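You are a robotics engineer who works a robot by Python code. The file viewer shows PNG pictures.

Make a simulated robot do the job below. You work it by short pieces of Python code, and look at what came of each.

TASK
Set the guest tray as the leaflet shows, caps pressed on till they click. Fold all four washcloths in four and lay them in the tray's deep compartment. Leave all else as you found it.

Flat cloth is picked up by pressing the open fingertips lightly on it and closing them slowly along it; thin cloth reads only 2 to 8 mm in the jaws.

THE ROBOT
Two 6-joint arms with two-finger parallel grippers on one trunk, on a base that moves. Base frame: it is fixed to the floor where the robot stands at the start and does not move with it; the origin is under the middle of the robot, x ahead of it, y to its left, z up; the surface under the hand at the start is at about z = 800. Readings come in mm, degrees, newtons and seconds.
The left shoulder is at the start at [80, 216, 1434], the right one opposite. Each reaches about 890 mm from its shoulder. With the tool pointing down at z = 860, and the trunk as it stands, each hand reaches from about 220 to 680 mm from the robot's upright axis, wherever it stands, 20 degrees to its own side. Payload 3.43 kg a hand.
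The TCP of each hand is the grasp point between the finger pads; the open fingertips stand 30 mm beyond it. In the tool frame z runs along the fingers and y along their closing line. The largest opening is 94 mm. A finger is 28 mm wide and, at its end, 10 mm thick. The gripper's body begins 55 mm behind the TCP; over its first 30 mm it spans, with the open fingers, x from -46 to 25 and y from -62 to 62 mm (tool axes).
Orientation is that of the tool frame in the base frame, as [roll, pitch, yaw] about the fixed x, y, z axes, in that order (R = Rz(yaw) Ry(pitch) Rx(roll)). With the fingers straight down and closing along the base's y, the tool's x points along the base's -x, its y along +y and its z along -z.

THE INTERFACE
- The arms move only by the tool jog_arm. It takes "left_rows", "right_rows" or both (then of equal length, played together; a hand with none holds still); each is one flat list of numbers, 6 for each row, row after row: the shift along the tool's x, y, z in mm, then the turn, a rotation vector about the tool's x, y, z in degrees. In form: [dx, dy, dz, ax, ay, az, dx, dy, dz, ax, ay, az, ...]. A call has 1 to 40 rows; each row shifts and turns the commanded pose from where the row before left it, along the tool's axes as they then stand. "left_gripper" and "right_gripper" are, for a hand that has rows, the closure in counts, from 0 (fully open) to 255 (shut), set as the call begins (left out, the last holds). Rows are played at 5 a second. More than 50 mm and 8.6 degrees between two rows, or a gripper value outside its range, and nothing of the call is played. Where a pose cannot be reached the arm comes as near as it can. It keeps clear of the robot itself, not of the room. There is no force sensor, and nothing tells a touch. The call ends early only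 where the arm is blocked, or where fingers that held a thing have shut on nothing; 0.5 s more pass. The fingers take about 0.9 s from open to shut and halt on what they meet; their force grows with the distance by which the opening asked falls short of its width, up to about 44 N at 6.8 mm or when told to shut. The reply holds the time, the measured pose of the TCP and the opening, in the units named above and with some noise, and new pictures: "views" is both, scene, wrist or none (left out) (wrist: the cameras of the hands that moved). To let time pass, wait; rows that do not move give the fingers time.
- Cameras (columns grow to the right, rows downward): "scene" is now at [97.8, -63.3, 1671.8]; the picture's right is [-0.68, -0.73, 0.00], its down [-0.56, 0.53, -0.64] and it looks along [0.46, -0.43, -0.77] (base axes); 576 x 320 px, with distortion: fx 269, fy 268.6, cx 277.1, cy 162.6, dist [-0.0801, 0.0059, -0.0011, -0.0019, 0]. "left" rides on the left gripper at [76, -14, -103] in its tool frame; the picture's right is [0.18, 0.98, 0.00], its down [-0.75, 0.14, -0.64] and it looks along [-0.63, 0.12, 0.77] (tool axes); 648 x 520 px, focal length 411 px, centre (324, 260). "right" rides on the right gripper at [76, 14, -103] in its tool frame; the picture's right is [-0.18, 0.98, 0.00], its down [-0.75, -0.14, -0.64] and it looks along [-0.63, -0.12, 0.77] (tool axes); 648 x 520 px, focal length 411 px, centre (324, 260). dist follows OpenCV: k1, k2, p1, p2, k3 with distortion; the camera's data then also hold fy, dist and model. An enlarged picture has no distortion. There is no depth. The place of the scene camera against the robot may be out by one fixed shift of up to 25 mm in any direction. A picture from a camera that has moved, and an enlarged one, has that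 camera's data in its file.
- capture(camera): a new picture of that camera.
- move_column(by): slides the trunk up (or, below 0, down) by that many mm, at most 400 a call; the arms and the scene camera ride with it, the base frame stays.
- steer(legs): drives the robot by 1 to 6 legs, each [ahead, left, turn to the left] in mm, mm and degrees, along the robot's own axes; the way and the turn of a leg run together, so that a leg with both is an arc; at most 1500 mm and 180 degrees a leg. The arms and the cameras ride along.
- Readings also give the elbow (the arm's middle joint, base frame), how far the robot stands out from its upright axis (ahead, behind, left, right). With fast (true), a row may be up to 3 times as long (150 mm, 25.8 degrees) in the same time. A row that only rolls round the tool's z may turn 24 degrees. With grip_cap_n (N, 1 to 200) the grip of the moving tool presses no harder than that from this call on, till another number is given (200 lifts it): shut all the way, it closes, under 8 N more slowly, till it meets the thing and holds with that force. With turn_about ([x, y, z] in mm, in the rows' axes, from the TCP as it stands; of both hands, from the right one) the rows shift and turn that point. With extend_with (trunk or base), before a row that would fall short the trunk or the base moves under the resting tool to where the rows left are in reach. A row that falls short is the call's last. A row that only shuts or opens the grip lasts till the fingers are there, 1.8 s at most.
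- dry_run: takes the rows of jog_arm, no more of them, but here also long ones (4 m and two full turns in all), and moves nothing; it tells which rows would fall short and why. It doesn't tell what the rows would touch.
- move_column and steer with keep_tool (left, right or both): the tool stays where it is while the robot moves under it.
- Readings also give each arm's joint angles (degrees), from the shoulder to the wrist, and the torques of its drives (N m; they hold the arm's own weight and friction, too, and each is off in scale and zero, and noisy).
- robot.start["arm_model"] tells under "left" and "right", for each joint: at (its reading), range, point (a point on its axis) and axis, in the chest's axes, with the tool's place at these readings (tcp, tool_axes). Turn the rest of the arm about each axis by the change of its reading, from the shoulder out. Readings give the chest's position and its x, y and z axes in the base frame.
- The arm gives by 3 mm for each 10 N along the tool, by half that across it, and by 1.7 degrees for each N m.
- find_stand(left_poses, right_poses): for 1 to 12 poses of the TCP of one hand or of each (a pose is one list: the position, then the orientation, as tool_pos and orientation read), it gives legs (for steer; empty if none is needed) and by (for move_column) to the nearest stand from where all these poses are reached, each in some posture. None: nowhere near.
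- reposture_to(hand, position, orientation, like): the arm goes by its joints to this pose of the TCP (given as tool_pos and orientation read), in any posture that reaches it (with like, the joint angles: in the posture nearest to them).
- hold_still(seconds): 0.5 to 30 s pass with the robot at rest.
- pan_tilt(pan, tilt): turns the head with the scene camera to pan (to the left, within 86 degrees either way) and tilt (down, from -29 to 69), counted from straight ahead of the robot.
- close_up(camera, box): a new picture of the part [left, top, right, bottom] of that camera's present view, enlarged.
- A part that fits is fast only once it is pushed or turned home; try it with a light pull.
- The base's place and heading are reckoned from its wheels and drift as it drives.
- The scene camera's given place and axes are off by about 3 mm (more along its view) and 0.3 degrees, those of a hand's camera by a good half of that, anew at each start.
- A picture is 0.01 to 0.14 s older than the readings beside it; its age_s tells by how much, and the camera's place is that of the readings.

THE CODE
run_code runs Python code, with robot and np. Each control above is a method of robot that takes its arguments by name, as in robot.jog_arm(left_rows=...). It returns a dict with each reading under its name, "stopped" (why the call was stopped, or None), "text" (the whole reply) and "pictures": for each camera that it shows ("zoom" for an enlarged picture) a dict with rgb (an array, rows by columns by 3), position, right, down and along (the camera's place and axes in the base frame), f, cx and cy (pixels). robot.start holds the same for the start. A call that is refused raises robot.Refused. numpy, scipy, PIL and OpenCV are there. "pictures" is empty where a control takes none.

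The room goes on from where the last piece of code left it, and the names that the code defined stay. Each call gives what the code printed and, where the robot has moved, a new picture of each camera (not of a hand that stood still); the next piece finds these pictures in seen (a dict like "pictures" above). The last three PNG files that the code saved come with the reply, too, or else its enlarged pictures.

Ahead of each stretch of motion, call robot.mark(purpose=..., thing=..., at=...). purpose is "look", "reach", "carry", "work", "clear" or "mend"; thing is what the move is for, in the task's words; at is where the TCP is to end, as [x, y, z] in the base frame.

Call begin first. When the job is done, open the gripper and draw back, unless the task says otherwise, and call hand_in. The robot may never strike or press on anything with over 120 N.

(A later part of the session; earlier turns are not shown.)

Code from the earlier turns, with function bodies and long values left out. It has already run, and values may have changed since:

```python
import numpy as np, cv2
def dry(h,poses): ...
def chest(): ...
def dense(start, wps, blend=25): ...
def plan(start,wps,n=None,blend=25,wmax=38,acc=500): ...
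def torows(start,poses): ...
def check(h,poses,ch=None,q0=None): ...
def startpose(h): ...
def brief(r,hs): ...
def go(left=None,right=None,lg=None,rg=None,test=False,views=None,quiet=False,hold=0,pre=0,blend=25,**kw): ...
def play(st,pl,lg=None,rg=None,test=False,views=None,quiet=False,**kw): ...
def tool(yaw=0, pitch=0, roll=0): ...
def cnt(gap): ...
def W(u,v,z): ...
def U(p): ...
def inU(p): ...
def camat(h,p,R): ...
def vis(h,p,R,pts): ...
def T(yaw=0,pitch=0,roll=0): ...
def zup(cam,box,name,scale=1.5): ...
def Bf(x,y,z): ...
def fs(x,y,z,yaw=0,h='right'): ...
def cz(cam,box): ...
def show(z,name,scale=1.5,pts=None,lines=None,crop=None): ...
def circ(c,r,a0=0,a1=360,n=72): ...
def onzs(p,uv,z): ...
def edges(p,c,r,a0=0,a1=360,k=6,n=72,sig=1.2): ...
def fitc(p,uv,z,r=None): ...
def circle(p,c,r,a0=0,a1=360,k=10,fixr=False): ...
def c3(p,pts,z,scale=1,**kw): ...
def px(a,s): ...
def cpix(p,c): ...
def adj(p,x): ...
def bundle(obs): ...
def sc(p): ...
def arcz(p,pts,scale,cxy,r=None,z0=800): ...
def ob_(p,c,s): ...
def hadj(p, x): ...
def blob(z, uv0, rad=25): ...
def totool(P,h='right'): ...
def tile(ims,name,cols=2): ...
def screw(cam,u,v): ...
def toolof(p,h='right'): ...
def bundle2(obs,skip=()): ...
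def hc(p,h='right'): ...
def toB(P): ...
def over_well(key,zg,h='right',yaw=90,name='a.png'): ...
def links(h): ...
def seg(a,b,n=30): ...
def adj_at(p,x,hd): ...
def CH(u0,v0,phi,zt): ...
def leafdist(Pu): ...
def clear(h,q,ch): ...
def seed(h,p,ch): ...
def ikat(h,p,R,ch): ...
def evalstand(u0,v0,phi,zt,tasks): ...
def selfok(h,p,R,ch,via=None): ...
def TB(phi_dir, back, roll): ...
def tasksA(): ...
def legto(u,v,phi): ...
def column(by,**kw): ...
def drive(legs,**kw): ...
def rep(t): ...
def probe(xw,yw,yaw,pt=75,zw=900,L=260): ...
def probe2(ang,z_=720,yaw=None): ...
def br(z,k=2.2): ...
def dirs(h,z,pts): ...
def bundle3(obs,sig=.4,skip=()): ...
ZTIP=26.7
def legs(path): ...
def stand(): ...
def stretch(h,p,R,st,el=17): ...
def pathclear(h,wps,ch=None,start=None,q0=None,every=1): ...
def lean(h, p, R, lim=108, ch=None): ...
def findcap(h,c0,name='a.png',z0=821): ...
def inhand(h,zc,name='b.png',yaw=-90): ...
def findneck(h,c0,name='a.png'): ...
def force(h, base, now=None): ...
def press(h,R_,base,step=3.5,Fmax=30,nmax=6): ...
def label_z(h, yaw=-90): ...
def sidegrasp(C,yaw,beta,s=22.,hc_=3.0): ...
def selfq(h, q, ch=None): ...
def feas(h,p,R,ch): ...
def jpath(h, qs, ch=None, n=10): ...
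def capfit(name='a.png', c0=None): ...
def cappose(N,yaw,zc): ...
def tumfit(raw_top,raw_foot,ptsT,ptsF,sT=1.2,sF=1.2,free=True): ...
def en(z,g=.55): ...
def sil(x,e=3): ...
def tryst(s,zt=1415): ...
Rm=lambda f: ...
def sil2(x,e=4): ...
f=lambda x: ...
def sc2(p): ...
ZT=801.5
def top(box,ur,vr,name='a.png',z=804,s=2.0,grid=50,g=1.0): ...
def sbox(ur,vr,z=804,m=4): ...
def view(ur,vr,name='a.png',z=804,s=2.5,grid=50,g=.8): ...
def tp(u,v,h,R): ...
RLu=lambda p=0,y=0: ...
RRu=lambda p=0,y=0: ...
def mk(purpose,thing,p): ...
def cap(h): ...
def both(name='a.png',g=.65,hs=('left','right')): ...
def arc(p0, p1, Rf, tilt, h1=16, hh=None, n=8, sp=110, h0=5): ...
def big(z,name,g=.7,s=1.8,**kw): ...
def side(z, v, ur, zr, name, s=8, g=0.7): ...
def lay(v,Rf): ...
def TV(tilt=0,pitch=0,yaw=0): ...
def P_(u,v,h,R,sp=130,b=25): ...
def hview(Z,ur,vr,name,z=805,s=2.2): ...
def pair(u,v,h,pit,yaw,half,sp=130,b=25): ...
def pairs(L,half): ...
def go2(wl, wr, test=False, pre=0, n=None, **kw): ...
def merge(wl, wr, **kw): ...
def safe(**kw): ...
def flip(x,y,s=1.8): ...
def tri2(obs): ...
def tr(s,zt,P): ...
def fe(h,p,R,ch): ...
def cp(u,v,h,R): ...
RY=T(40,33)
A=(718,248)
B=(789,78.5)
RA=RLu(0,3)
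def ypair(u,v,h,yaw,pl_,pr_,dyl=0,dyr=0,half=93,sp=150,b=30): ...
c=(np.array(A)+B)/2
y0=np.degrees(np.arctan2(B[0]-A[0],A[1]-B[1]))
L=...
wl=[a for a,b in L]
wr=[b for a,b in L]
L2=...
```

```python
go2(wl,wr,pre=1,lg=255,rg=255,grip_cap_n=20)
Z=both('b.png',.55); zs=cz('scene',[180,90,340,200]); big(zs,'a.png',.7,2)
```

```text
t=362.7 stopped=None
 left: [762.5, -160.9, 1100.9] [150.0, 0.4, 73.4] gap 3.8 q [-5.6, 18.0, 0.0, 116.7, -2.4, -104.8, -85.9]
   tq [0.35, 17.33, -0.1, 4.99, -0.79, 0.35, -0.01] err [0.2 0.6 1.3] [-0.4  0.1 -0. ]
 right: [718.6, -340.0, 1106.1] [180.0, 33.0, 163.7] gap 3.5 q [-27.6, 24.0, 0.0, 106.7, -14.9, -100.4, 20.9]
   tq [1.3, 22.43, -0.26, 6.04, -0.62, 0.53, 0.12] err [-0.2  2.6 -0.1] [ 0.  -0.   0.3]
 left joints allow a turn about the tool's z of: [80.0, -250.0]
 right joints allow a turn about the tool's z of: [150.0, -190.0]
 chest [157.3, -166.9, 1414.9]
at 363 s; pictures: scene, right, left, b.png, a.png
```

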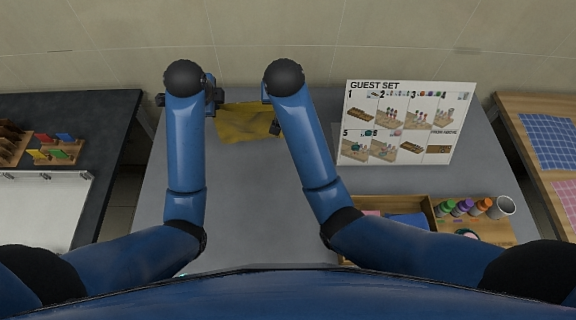

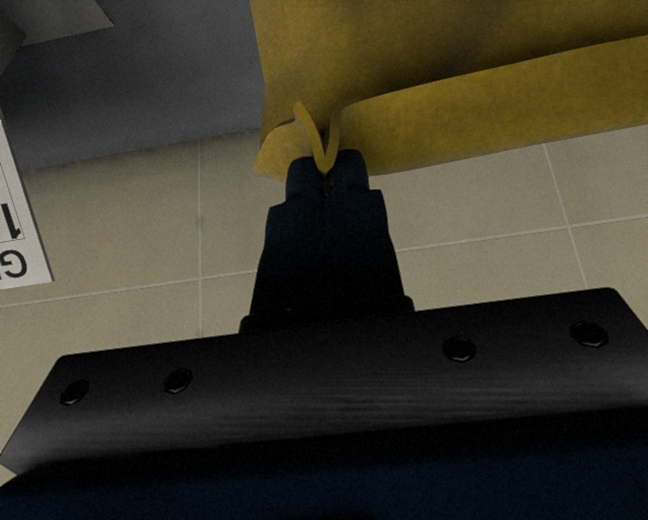

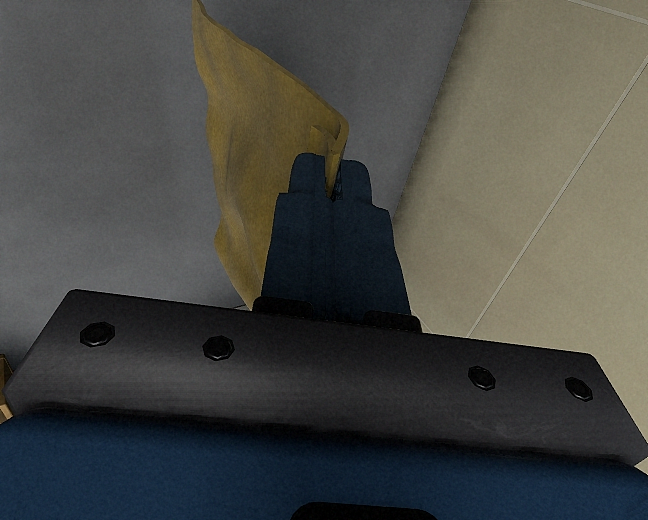

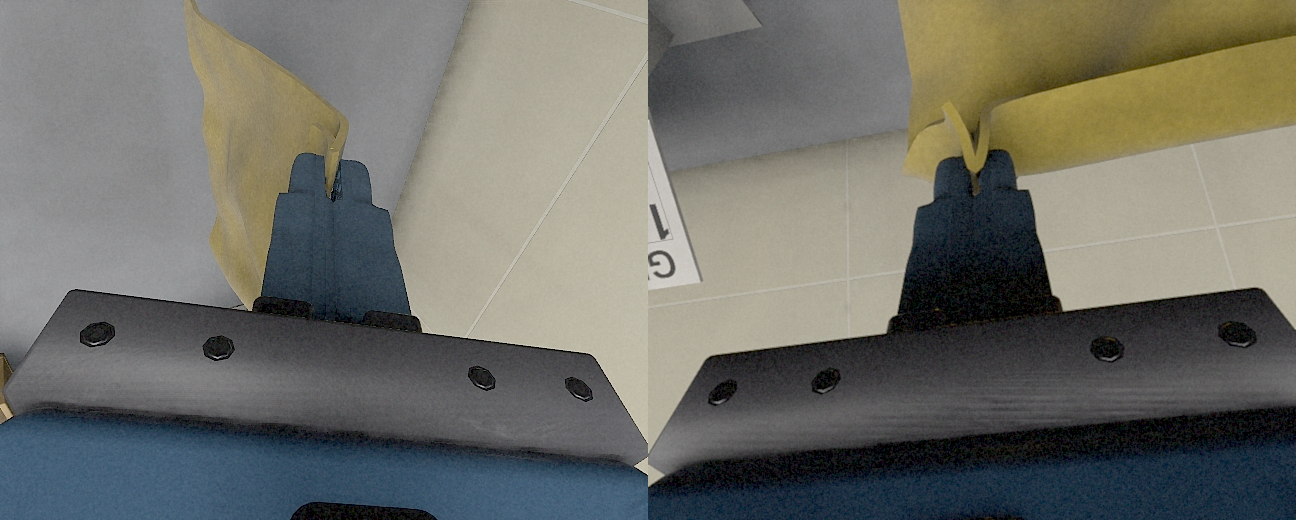

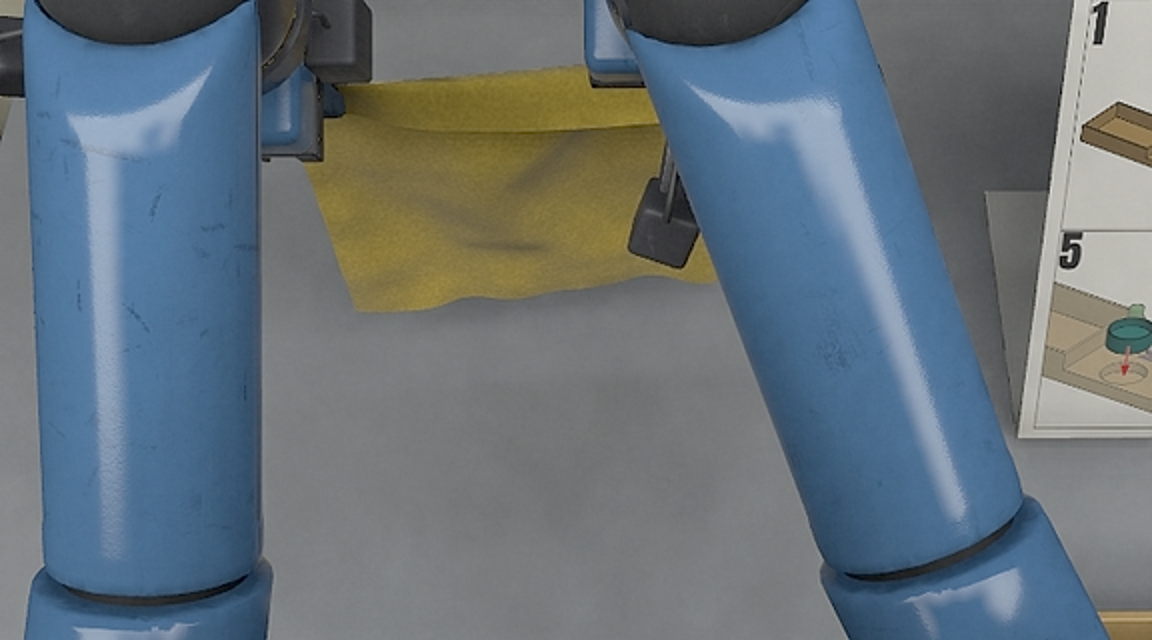

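```python
L2=[ypair(782,-30,205,0,28,33,sp=120,b=15),ypair(725,-30,175,0,24,33,sp=130),ypair(620,-30,85,0,14,33,sp=140),ypair(535,-30,34,0,4,31,sp=110,b=6),ypair(546,-30,7,0,0,31,sp=45)]
wl=[a for a,b in L2]; wr=[b for a,b in L2]
go2(wl,wr,test=True)
go2(wl,wr)
Z=both('b.png',.55); py=view([470,810],[-200,130],'a.png',s=2.6)
```

```text
spacing 186.4885524198932 186.49201066222045
left: err 0.0 qmin [  -9.  -17.    0.  108.   -3. -103.  -86.] qmax [ -6.  17.   0. 118.  -0. -94. -81.] elbow min z [ 301.   15. 1051.]
right: err 0.0 qmin [-54. -16.   0. 103. -26. -99.  21.] qmax [-27.  23.   0. 111. -15. -71.  57.] elbow min z [ 178. -394. 1051.]
19 rows; every row is in reach
t=367.9 stopped=None
 left: [541.3, -95.1, 835.5] [179.6, 0.2, 73.5] gap 3.8 q [-8.2, -13.6, 0.0, 107.8, 0.2, -93.8, -82.1]
   tq [-0.74, 4.07, -0.12, 5.36, -0.93, -0.15, 0.07] err [0.1 0.5 0.3] [-0.3 -0.3  0.1]
 right: [486.3, -271.6, 838.7] [179.8, 31.4, 163.5] gap 3.5 q [-52.6, -14.7, 0.0, 103.9, -25.9, -70.8, 57.4]
   tq [1.46, 4.11, -0.21, 6.37, -0.53, -0.19, 0.1] err [0.3 1.6 0.4] [ 0.1 -0.4  0.2]
 left joints allow a turn about the tool's z of: [90.0, -250.0]
 right joints allow a turn about the tool's z of: [110.0, -230.0]
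 chest [157.2, -166.9, 1414.9]
at 368 s; pictures: scene, right, left, b.png, a.png
```

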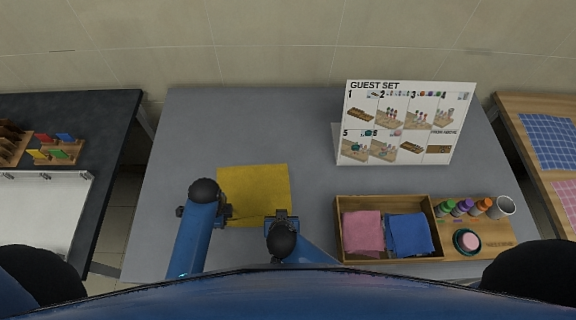

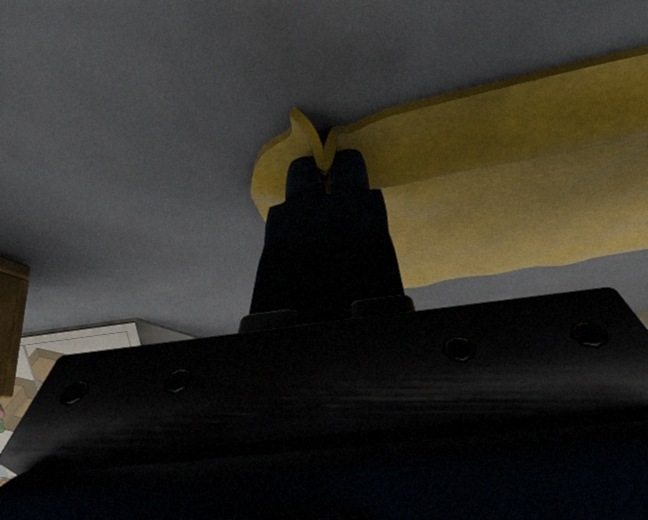

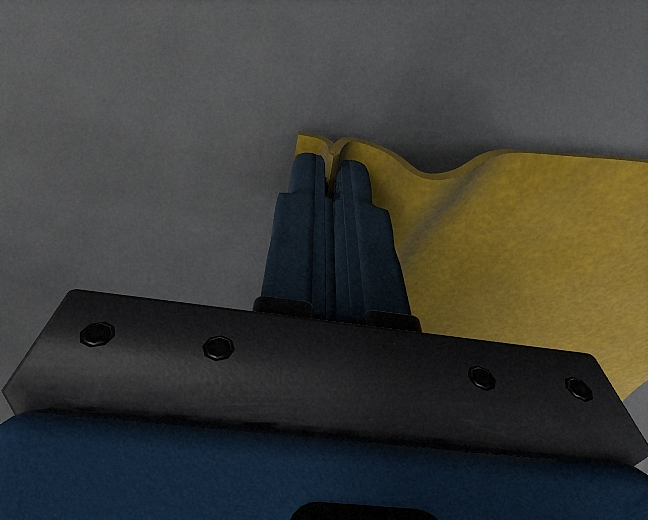

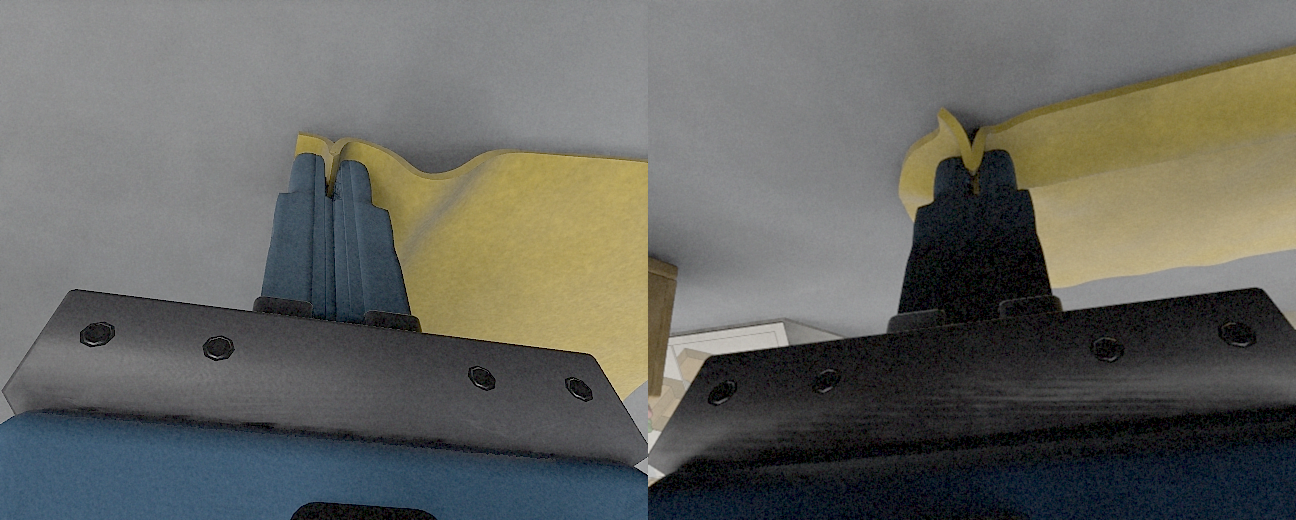

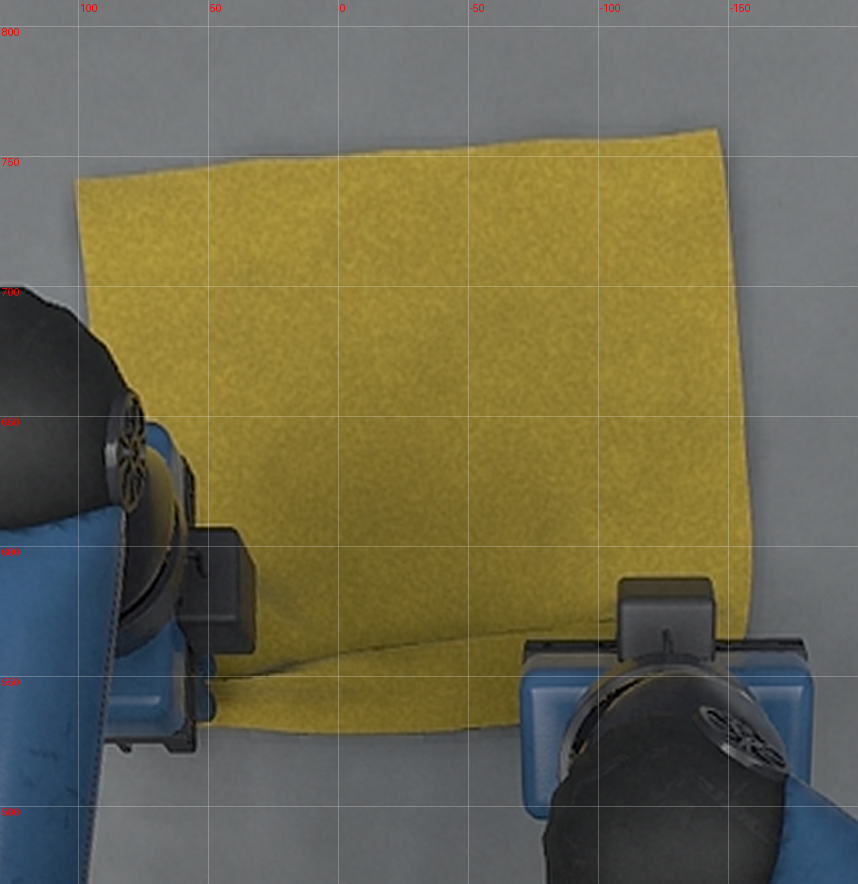

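```python
A=(618,68); B=(634,-135.5); yw=4.5
mk('reach','yellow washcloth',tp(*B,2,RRu(0,yw)))
wl=[P_(540,63,12,RLu(0),25,2),P_(545,64,50,RLu(0),100,20),P_(612,68,50,RLu(0,yw),120,15),P_(*A,22,RLu(0,yw),80)]
wr=[(cp(544,-125,12,T(0,31)),T(0,31),25,2),(cp(546,-126,55,T(5,28)),T(5,28),100,20),P_(625,-135,55,RRu(0,yw),120,15),P_(*B,22,RRu(0,yw),80)]
go(left=wl,right=wr,test=True)
go(left=wl,right=wr,lg=cnt(40),rg=cnt(40),pre=1)
Z=both('c.png',.55); hview(Z,[480,780],[-185,125],'b.png',s=2); py=view([470,810],[-200,130],'a.png',s=2.6)
```

```text
left: err 0.0 qmin [  -9.  -14.    0.   99.   -0. -102.  -82.] qmax [ -6.  -2.   0. 114.  -0. -94. -80.] elbow min z [ 297.   17. 1051.]
right: err 0.0 qmin [ -52.  -15.    0.   88.  -26. -101.  -66.] qmax [-28.   8.   0. 113.   1. -72.  57.] elbow min z [ 168. -398. 1051.]
19 rows; every row is in reach
t=373.0 stopped=None
 left: [612.5, -109.9, 850.1] [179.8, 0.3, 77.7] gap 39.7 q [-5.5, -2.3, 0.0, 99.7, 0.3, -97.1, -80.6]
   tq [-0.77, 10.82, 0.03, 5.29, -0.07, -0.21, -0.15] err [ 0.8  1.5 -0.1] [-0.3 -0.1 -0.2]
 right: [569.1, -309.5, 849.8] [180.0, -0.3, -102.0] gap 40.6 q [-28.7, 7.7, 0.0, 87.8, -0.2, -95.7, -65.5]
   tq [0.62, 15.23, -0.2, 6.75, -0.03, 0.08, 0.09] err [ 0.2  1.5 -0.4] [-0.3  0.1  0.1]
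 left joints allow a turn about the tool's z of: [90.0, -250.0]
 right joints allow a turn about the tool's z of: [230.0, -100.0]
 chest [157.3, -166.9, 1414.9]
at 373 s; pictures: scene, right, left, t.png, b.png, a.png
```

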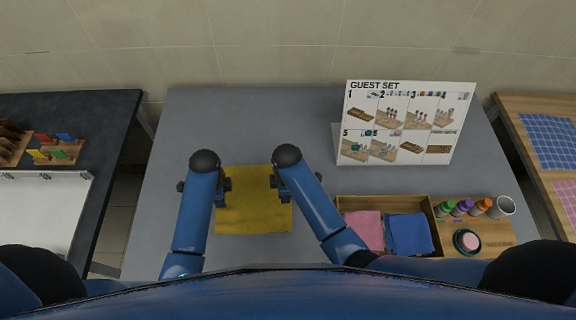

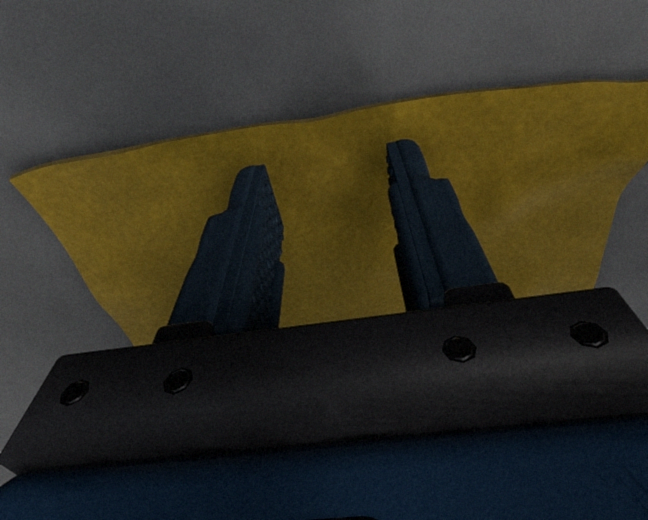

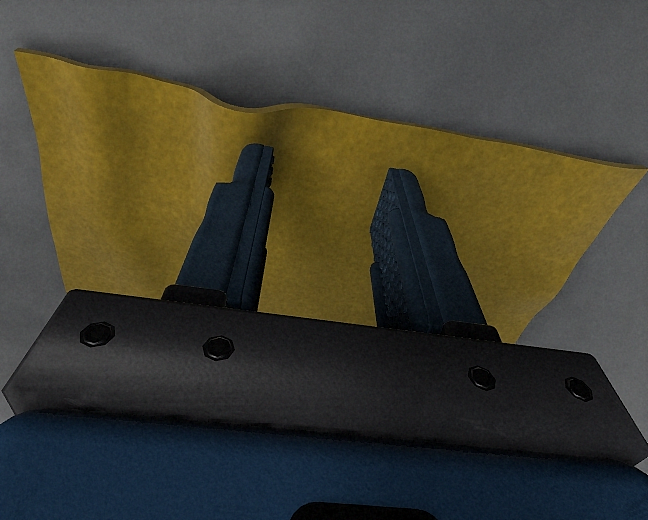

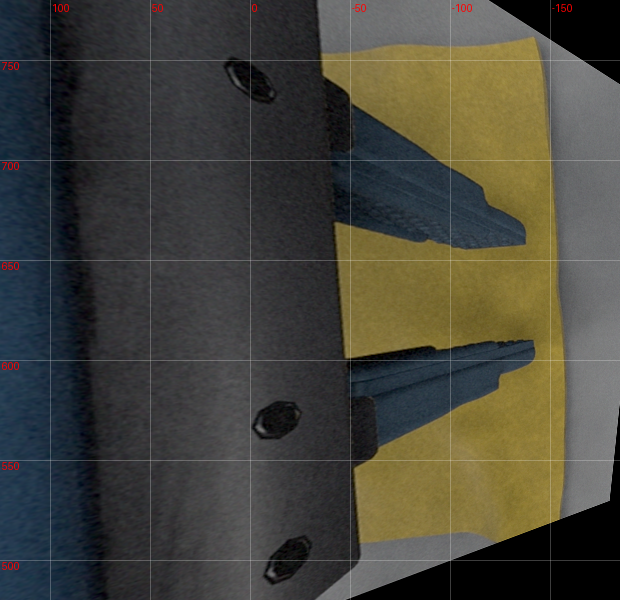

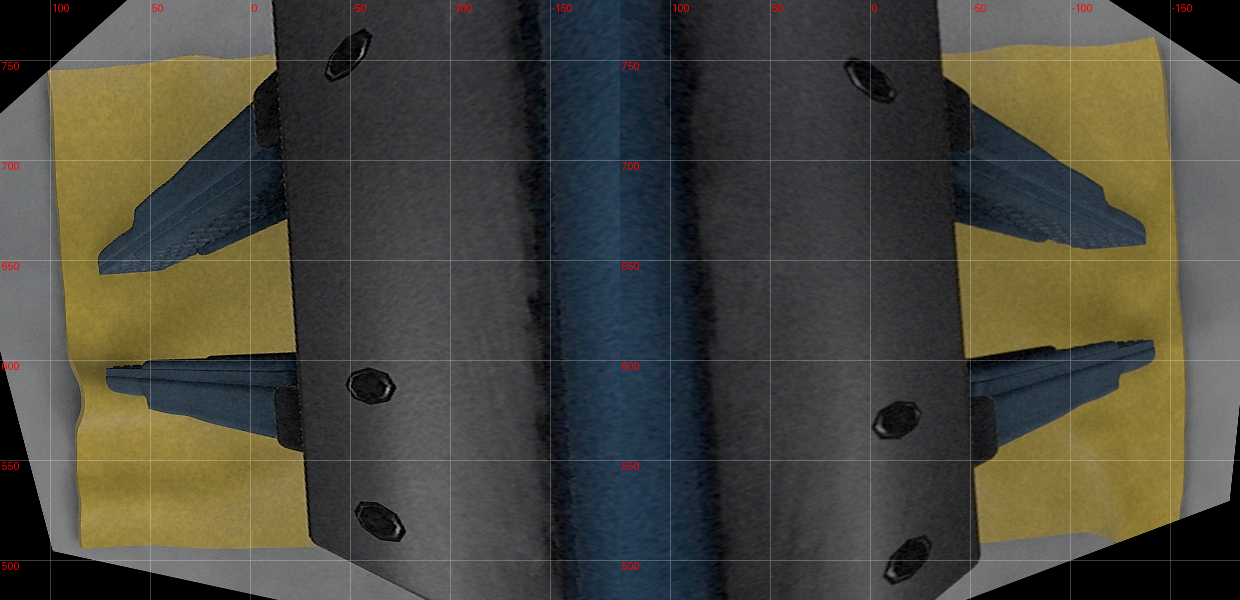

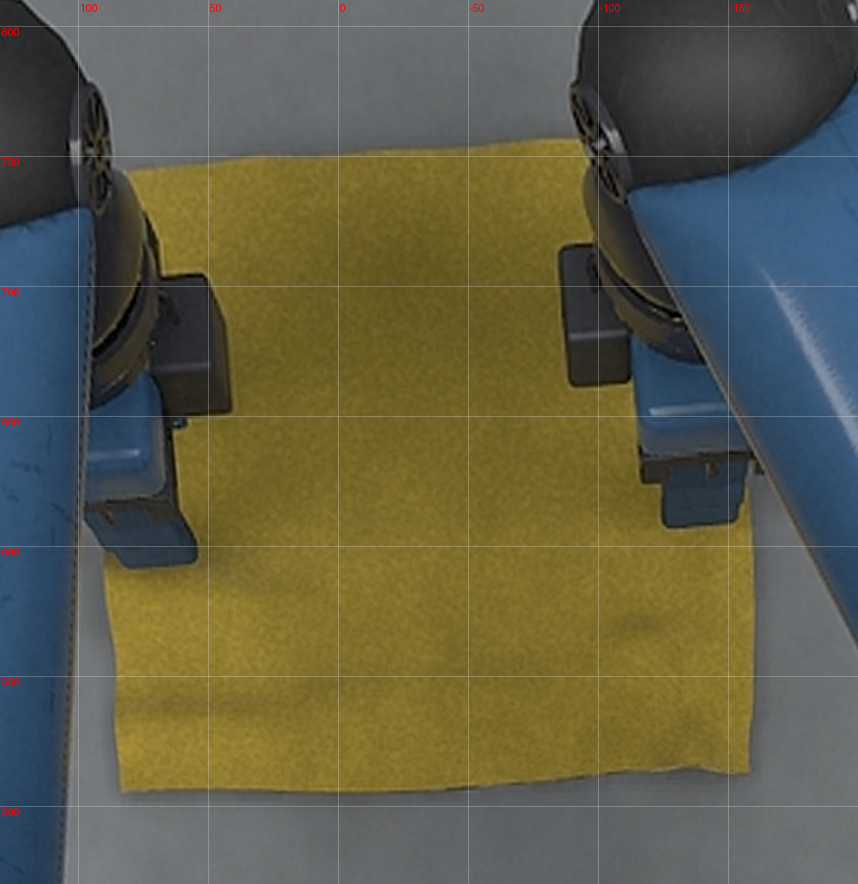

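```python
zq=cz('scene',[330,190,450,270]); big(zq,'c.png',.6,2)
A=(622,70); B=(635.5,-133); yw=3.8
go(left=[P_(*A,2,RLu(0,yw),50)],right=[P_(*B,2,RRu(0,yw),50)],quiet=True)
mk('work','yellow washcloth',tp(755,-190,9,RRu(-8)))
go(left=[],right=[],lg=255,rg=255,grip_cap_n=7.5)
Z=both('a.png',.55)
half=np.hypot(A[0]-B[0],A[1]-B[1])/2; c=(np.array(A)+B)/2; y0=-np.degrees(np.arctan2(A[0]-B[0],A[1]-B[1]))
wl,wr=pairs([(*c,40,2,y0,100,15),(c[0]-8,c[1]-10,146,12,y0,140,18),(590,-85,148,14,0,110)],half)
go2(wl,wr,test=True)
```

```text
t=377.6 stopped=None
 left: [617.2, -110.3, 833.0] [179.7, 0.0, 77.3] gap 4.8 q [-5.4, -1.5, 0.0, 95.6, 0.0, -93.9, -81.1]
   tq [-1.71, 7.74, 0.38, 3.38, 0.2, -0.16, -0.08] err [1.1 0.3 2.8] [-0.1 -0.3  0.1]
 right: [571.7, -307.0, 832.9] [-179.6, -0.3, -102.7] gap 3.8 q [-29.1, 8.3, 0.0, 84.0, -0.4, -92.1, -64.5]
   tq [-0.6, 11.56, -0.1, 4.75, 0.19, -0.09, 0.14] err [0.7 2.  2.7] [-0.4 -0.3  0.1]
 left joints allow a turn about the tool's z of: [90.0, -250.0]
 right joints allow a turn about the tool's z of: [230.0, -100.0]
 chest [156.1, -166.8, 1414.9]
spacing 203.3158105085364 203.44839654706792
left: err 0.0 qmin [ -18.  -10.    0.   98.   -4. -107.  -81.] qmax [ -6.  -2.   0. 129.  -0. -95. -74.] elbow min z [ 292.   19. 1051.]
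right: err 0.0 qmin [ -31.   -6.    0.   86.   -7. -108.  -65.] qmax [-29.   8.   0. 125.  -0. -94. -63.] elbow min z [ 171. -397. 1051.]
9 rows; every row is in reach
at 378 s; pictures: scene, right, left, c.png, a.png
```

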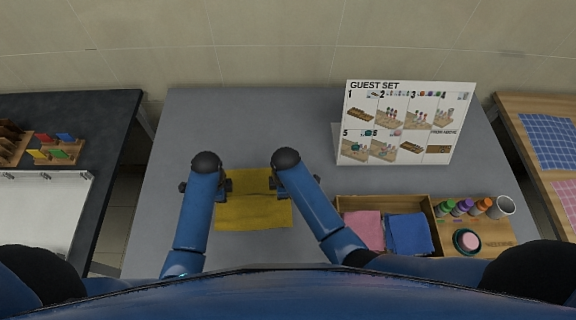

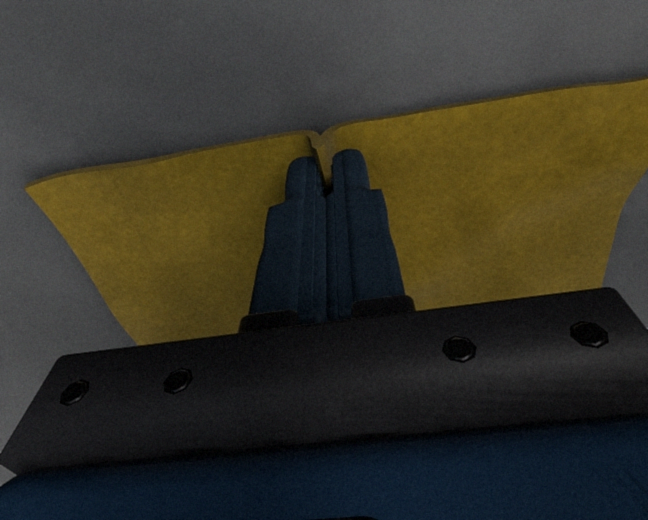

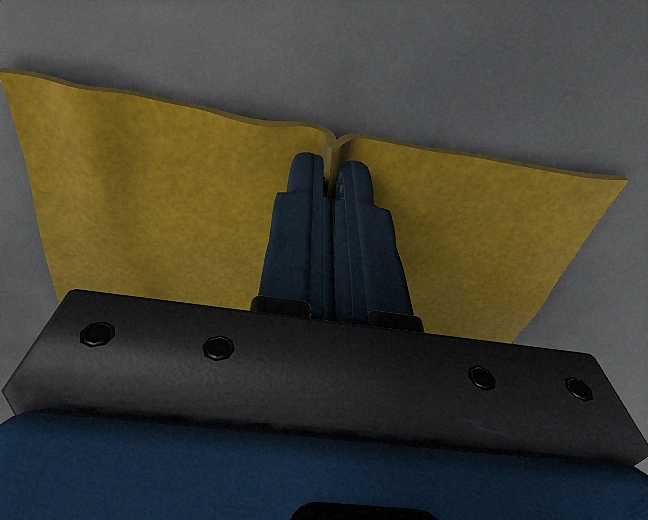

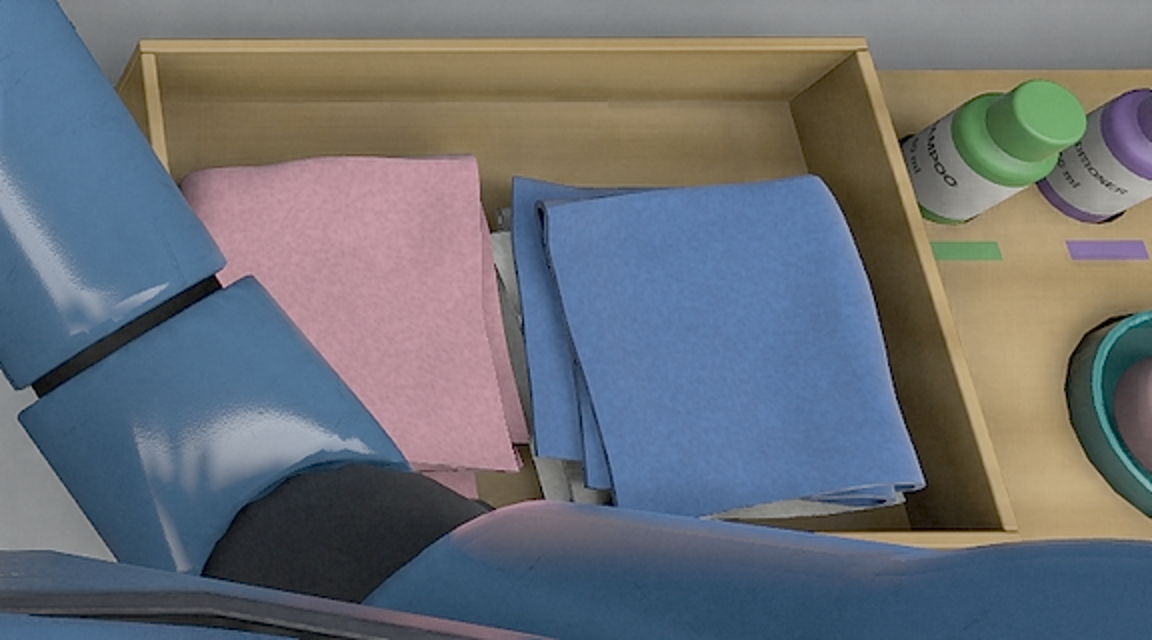

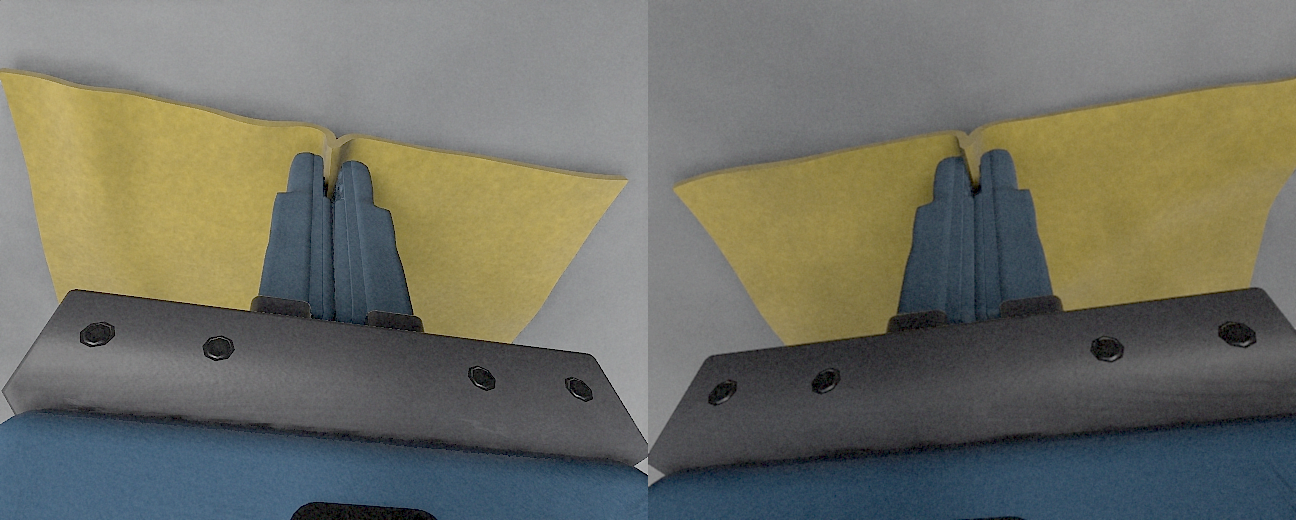

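```python
go2(wl,wr,pre=1,lg=255,rg=255,grip_cap_n=16)
Z=both('b.png',.55); zs=cz('scene',[215,150,335,235]); big(zs,'c.png',.6,2)
```

```text
t=380.3 stopped=None
 left: [565.1, -149.5, 975.2] [166.2, 0.0, 73.5] gap 3.8 q [-18.2, -9.6, 0.0, 128.9, -4.4, -106.1, -73.7]
   tq [-0.72, 6.91, 0.1, 4.75, -0.2, 0.27, -0.1] err [ 1.1  1.2 -0.2] [0.1 0.2 0.1]
 right: [506.3, -344.1, 974.9] [-166.0, 0.0, -106.3] gap 3.8 q [-29.3, -6.3, 0.0, 125.6, -7.1, -106.9, -63.4]
   tq [-0.04, 9.44, -0.3, 6.62, -0.17, 0.3, 0.14] err [ 0.4  1.6 -0.5] [-0.   0.   0.3]
 left joints allow a turn about the tool's z of: [90.0, -240.0]
 right joints allow a turn about the tool's z of: [230.0, -100.0]
 chest [157.7, -166.8, 1414.9]
at 381 s; pictures: scene, right, left, b.png, c.png
```

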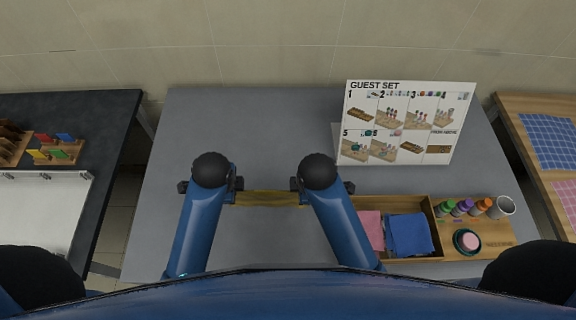

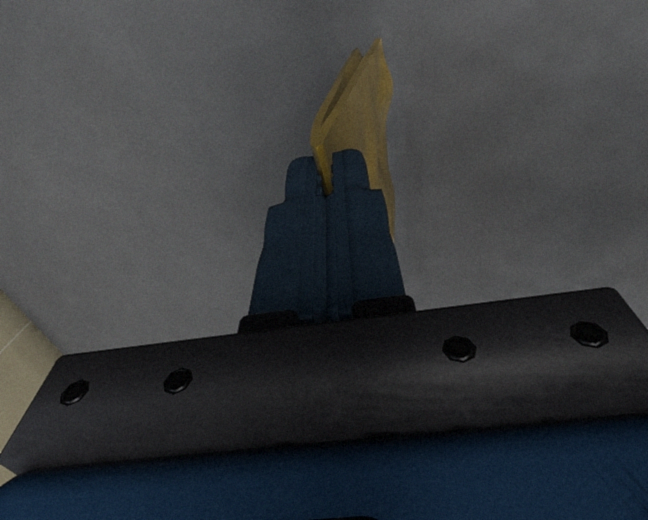

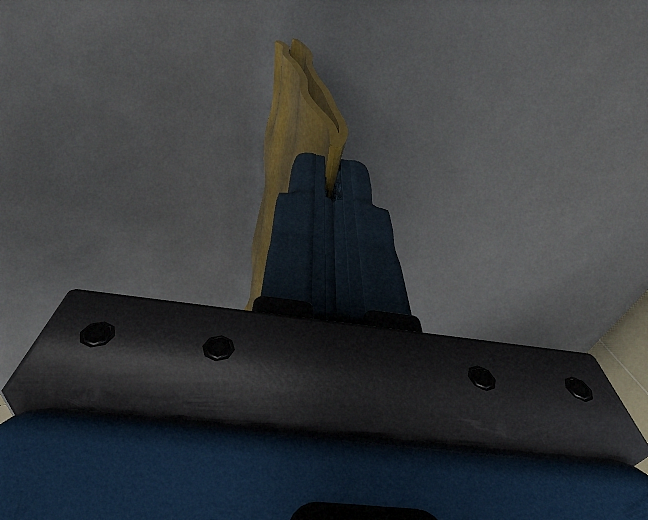

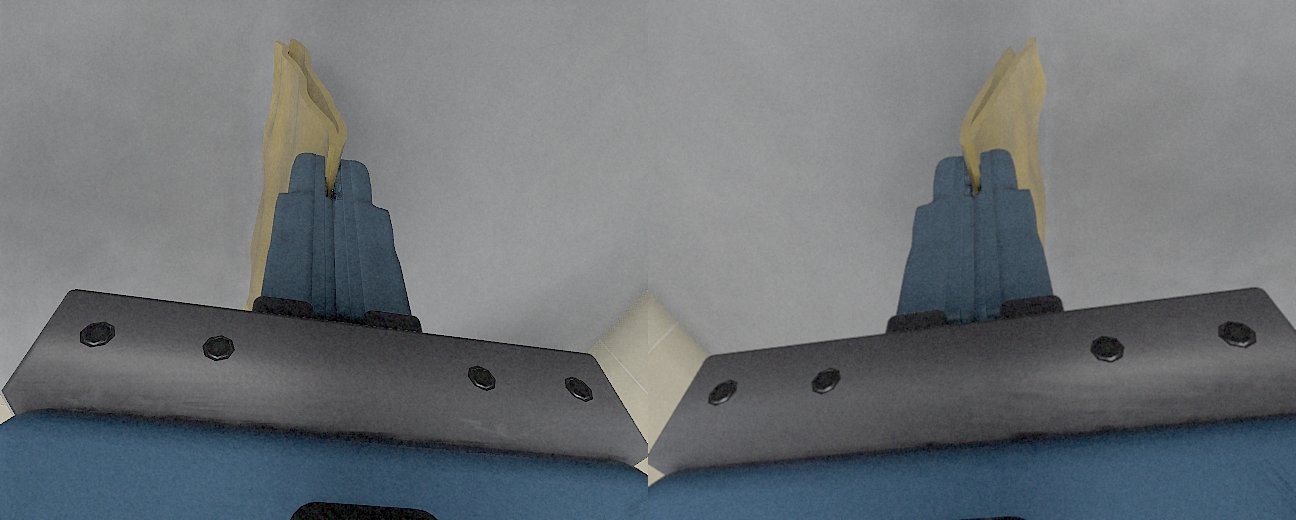

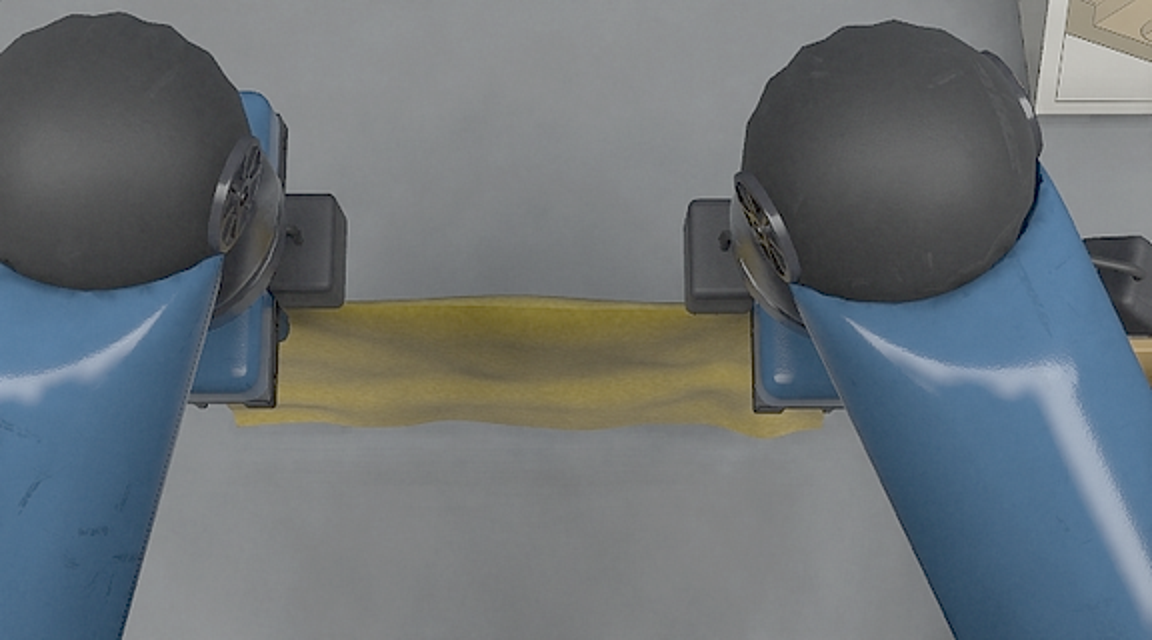

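```python
wl,wr=pairs([(598,-85,116,10,0,90,12),(652,-85,92,4,0,100,25),(707,-85,48,-4,0,100,25),(752,-85,9,-10,0,80)],half)
go2(wl,wr)
Z=both('b.png',.55); pw=view([580,830],[-260,80],'c.png',g=.7)
```

```text
t=384.1 stopped=None
 left: [730.8, -199.0, 837.3] [-170.1, 0.1, 73.3] gap 3.8 q [-9.5, 29.9, 0.0, 52.3, 1.6, -91.9, -81.1]
   tq [-0.65, 21.33, 0.2, 4.3, -0.09, -0.18, -0.01] err [0.9 1.1 0.5] [-0.1 -0.1 -0.1]
 right: [672.5, -393.2, 837.5] [170.2, -0.2, -106.4] gap 3.8 q [-15.6, 32.4, 0.0, 48.0, 2.5, -89.9, -74.5]
   tq [0.63, 24.77, -0.11, 5.88, 0.04, -0.08, 0.12] err [0.7 1.9 0.7] [-0.2 -0.1  0.2]
 left joints allow a turn about the tool's z of: [90.0, -250.0]
 right joints allow a turn about the tool's z of: [240.0, -90.0]
 chest [157.0, -166.9, 1414.9]
at 384 s; pictures: scene, right, left, b.png, c.png
```

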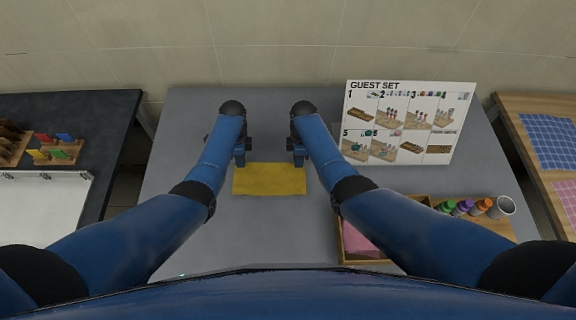

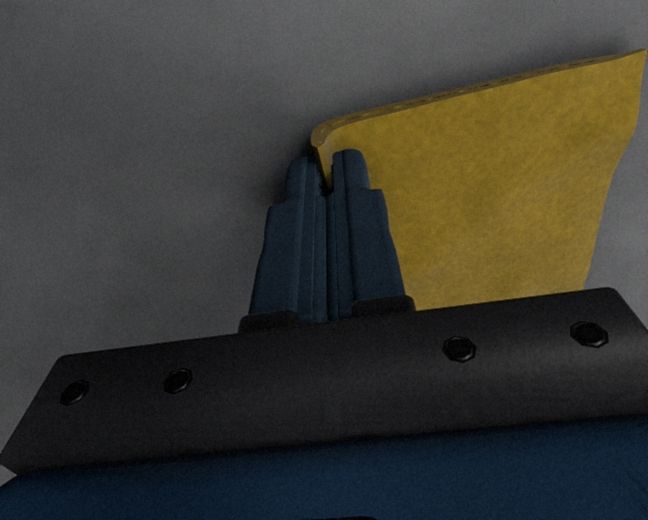

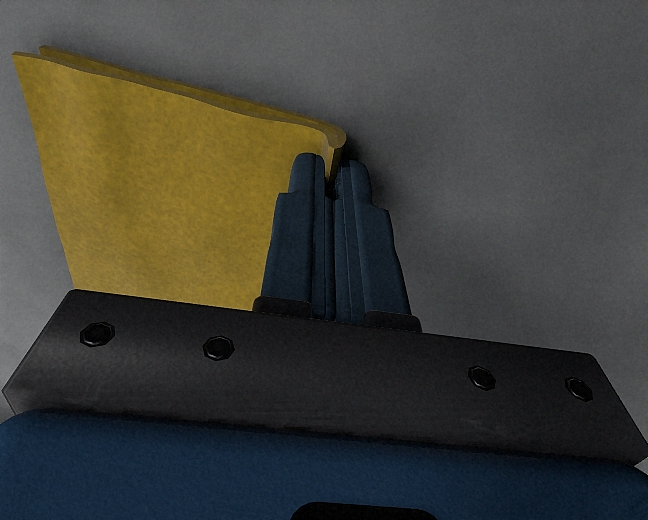

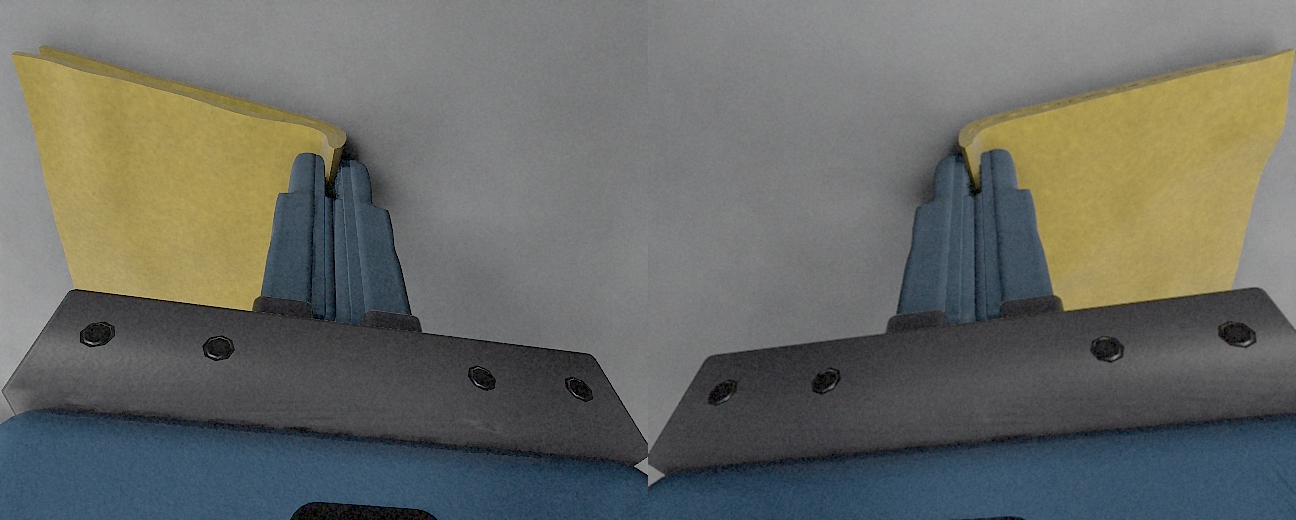

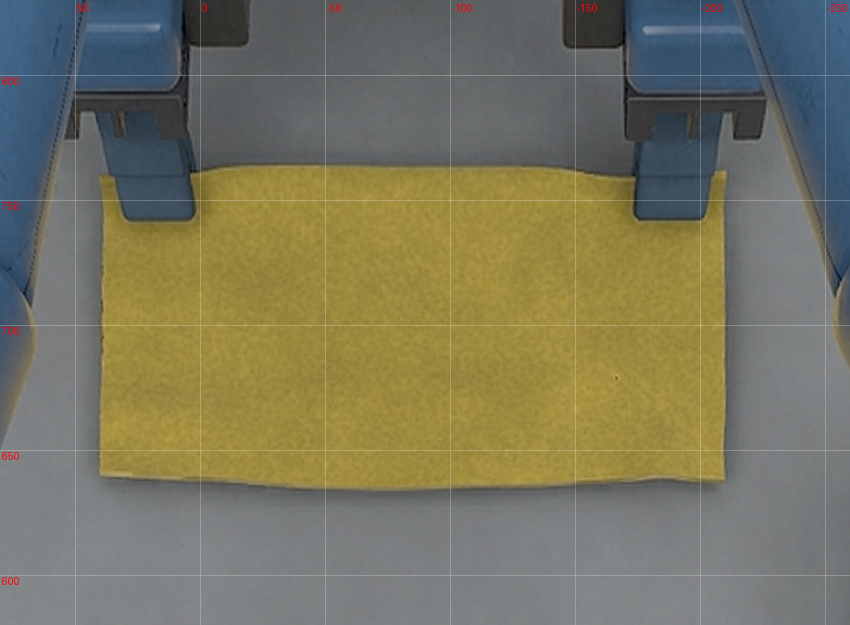

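```python
C=(698,-84.5); R0=TV(0,0,0); vl,vr=-85+half,-85-half
mk('reach','yellow washcloth',tp(*C,5,R0))
wl=[P_(756,vl,15,RLu(-9),25,2),P_(757,vl+4,55,RLu(-3),120,20),P_(640,170,125,RLu(10),200)]
wr=[P_(756,vr,15,RRu(-9),25,2),P_(754,vr+4,55,RRu(-3),120,20),P_(702,-96,50,T(8),200,20),P_(*C,24,R0,90,8),P_(*C,5,R0,50)]
merge(wl,wr,test=True)
merge(wl,wr,lg=cnt(40),rg=cnt(44),pre=1)
pw=view([600,800],[-260,80],g=.7)
```

```text
left: err 0.0 qmin [ -10.   -1.    0.   53.   -0. -106. -101.] qmax [ 12.  30.   0. 117.   2. -92. -81.] elbow min z [ 321.   16. 1052.]
right: err 0.0 qmin [-30.  21.   0.  49.   0. -97. -75.] qmax [-15.  32.   0.  74.   3. -87.  30.] elbow min z [ 334. -362. 1090.]
19 rows; every row is in reach
t=389.8 stopped=None
 left: [657.6, -17.8, 952.3] [169.9, -0.1, 73.3] gap 40.0 q [11.8, -1.5, 0.0, 116.8, 2.1, -105.4, -101.5]
   tq [-1.57, 11.67, 0.19, 4.98, 0.06, 0.06, -0.04] err [ 0.1  0.8 -0.5] [ 0.1 -0.1 -0.1]
 right: [645.2, -278.8, 835.2] [-179.8, -0.1, 163.3] gap 43.8 q [-30.3, 22.4, 0.0, 64.6, -0.1, -87.1, 30.7]
   tq [0.11, 18.74, -0.4, 5.42, 0.05, 0.41, 0.13] err [0.4 1.6 2. ] [-0.2  0.2 -0.1]
 left joints allow a turn about the tool's z of: [70.0, -270.0]
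 right joints allow a turn about the tool's z of: [140.0, -200.0]
 chest [156.2, -166.8, 1414.9]
at 390 s; pictures: scene, right, left, a.png
```

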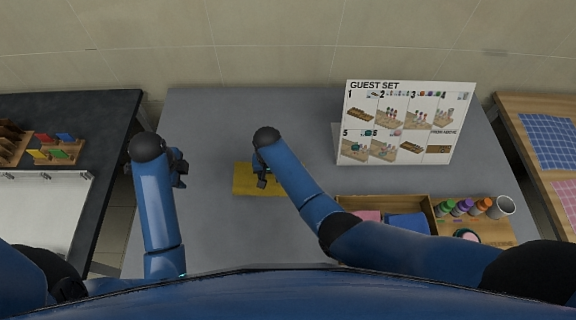

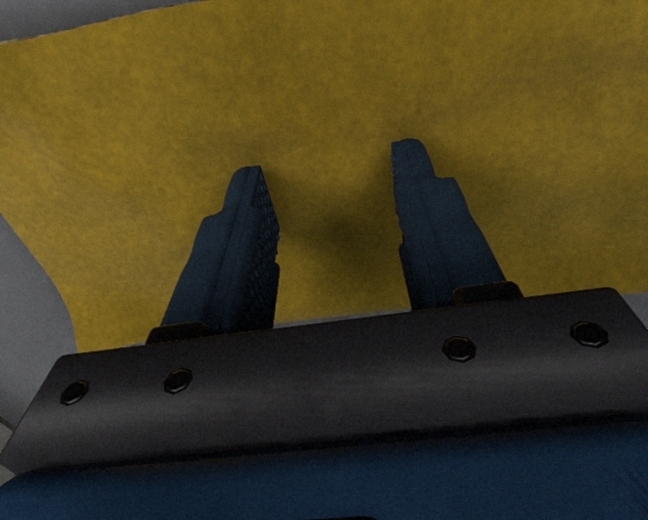

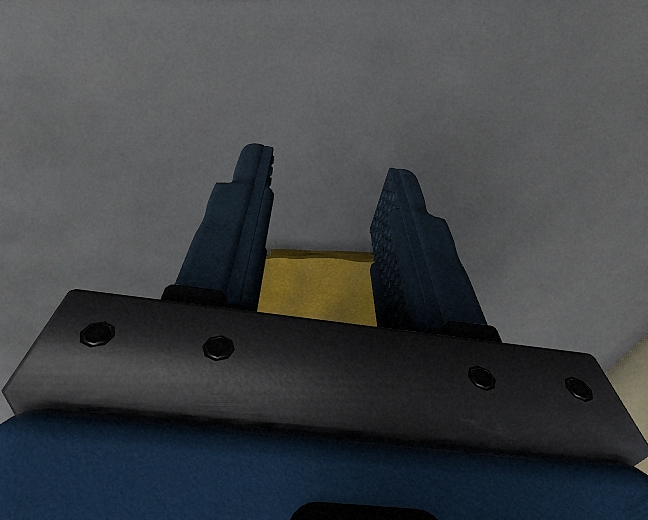

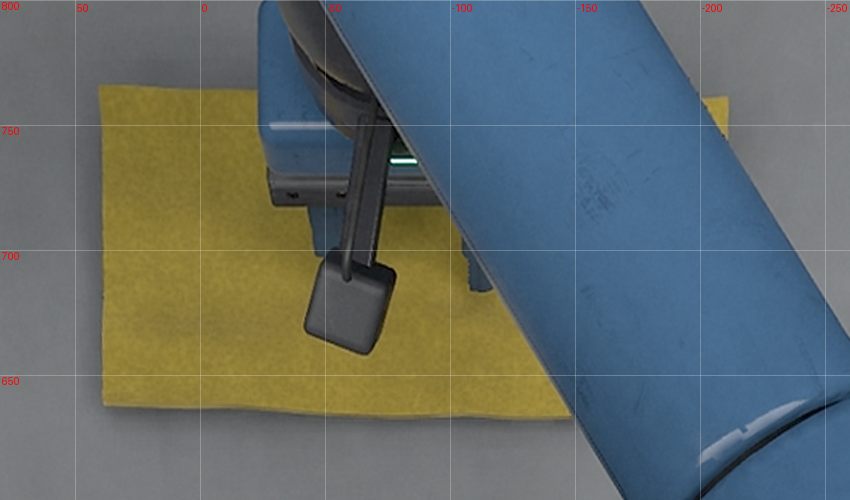

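```python
mk('work','yellow washcloth',tp(688,-90,145,R0))
go(right=[],rg=255,grip_cap_n=7.5)
z2=cap('right'); big(z2,'b.png',.5,1.5)
wr=[P_(*C,40,R0,90,15),P_(690,-88,145,TV(0,5),140,30),P_(555,-185,135,TV(0,11),170,50),P_(514,-296,114,TV(4,7),110),P_(512,-370,86,TV(10,2),90),P_(512,-425,54,TV(12,0),70)]
print(safe(right=wr))
```

```text
t=393.8 stopped=None
 right: [645.3, -278.6, 835.6] [179.8, 0.5, 163.4] gap 10.2 q [-30.3, 21.9, 0.0, 65.4, -0.1, -86.8, 30.6]
   tq [0.27, 16.87, -0.14, 4.41, -0.02, -0.05, 0.1] err [0.5 1.8 2.4] [ 0.  -0.5  0. ]
 right joints allow a turn about the tool's z of: [140.0, -200.0]
 chest [156.3, -166.7, 1414.9]
True
at 394 s; pictures: scene, right, b.png
```

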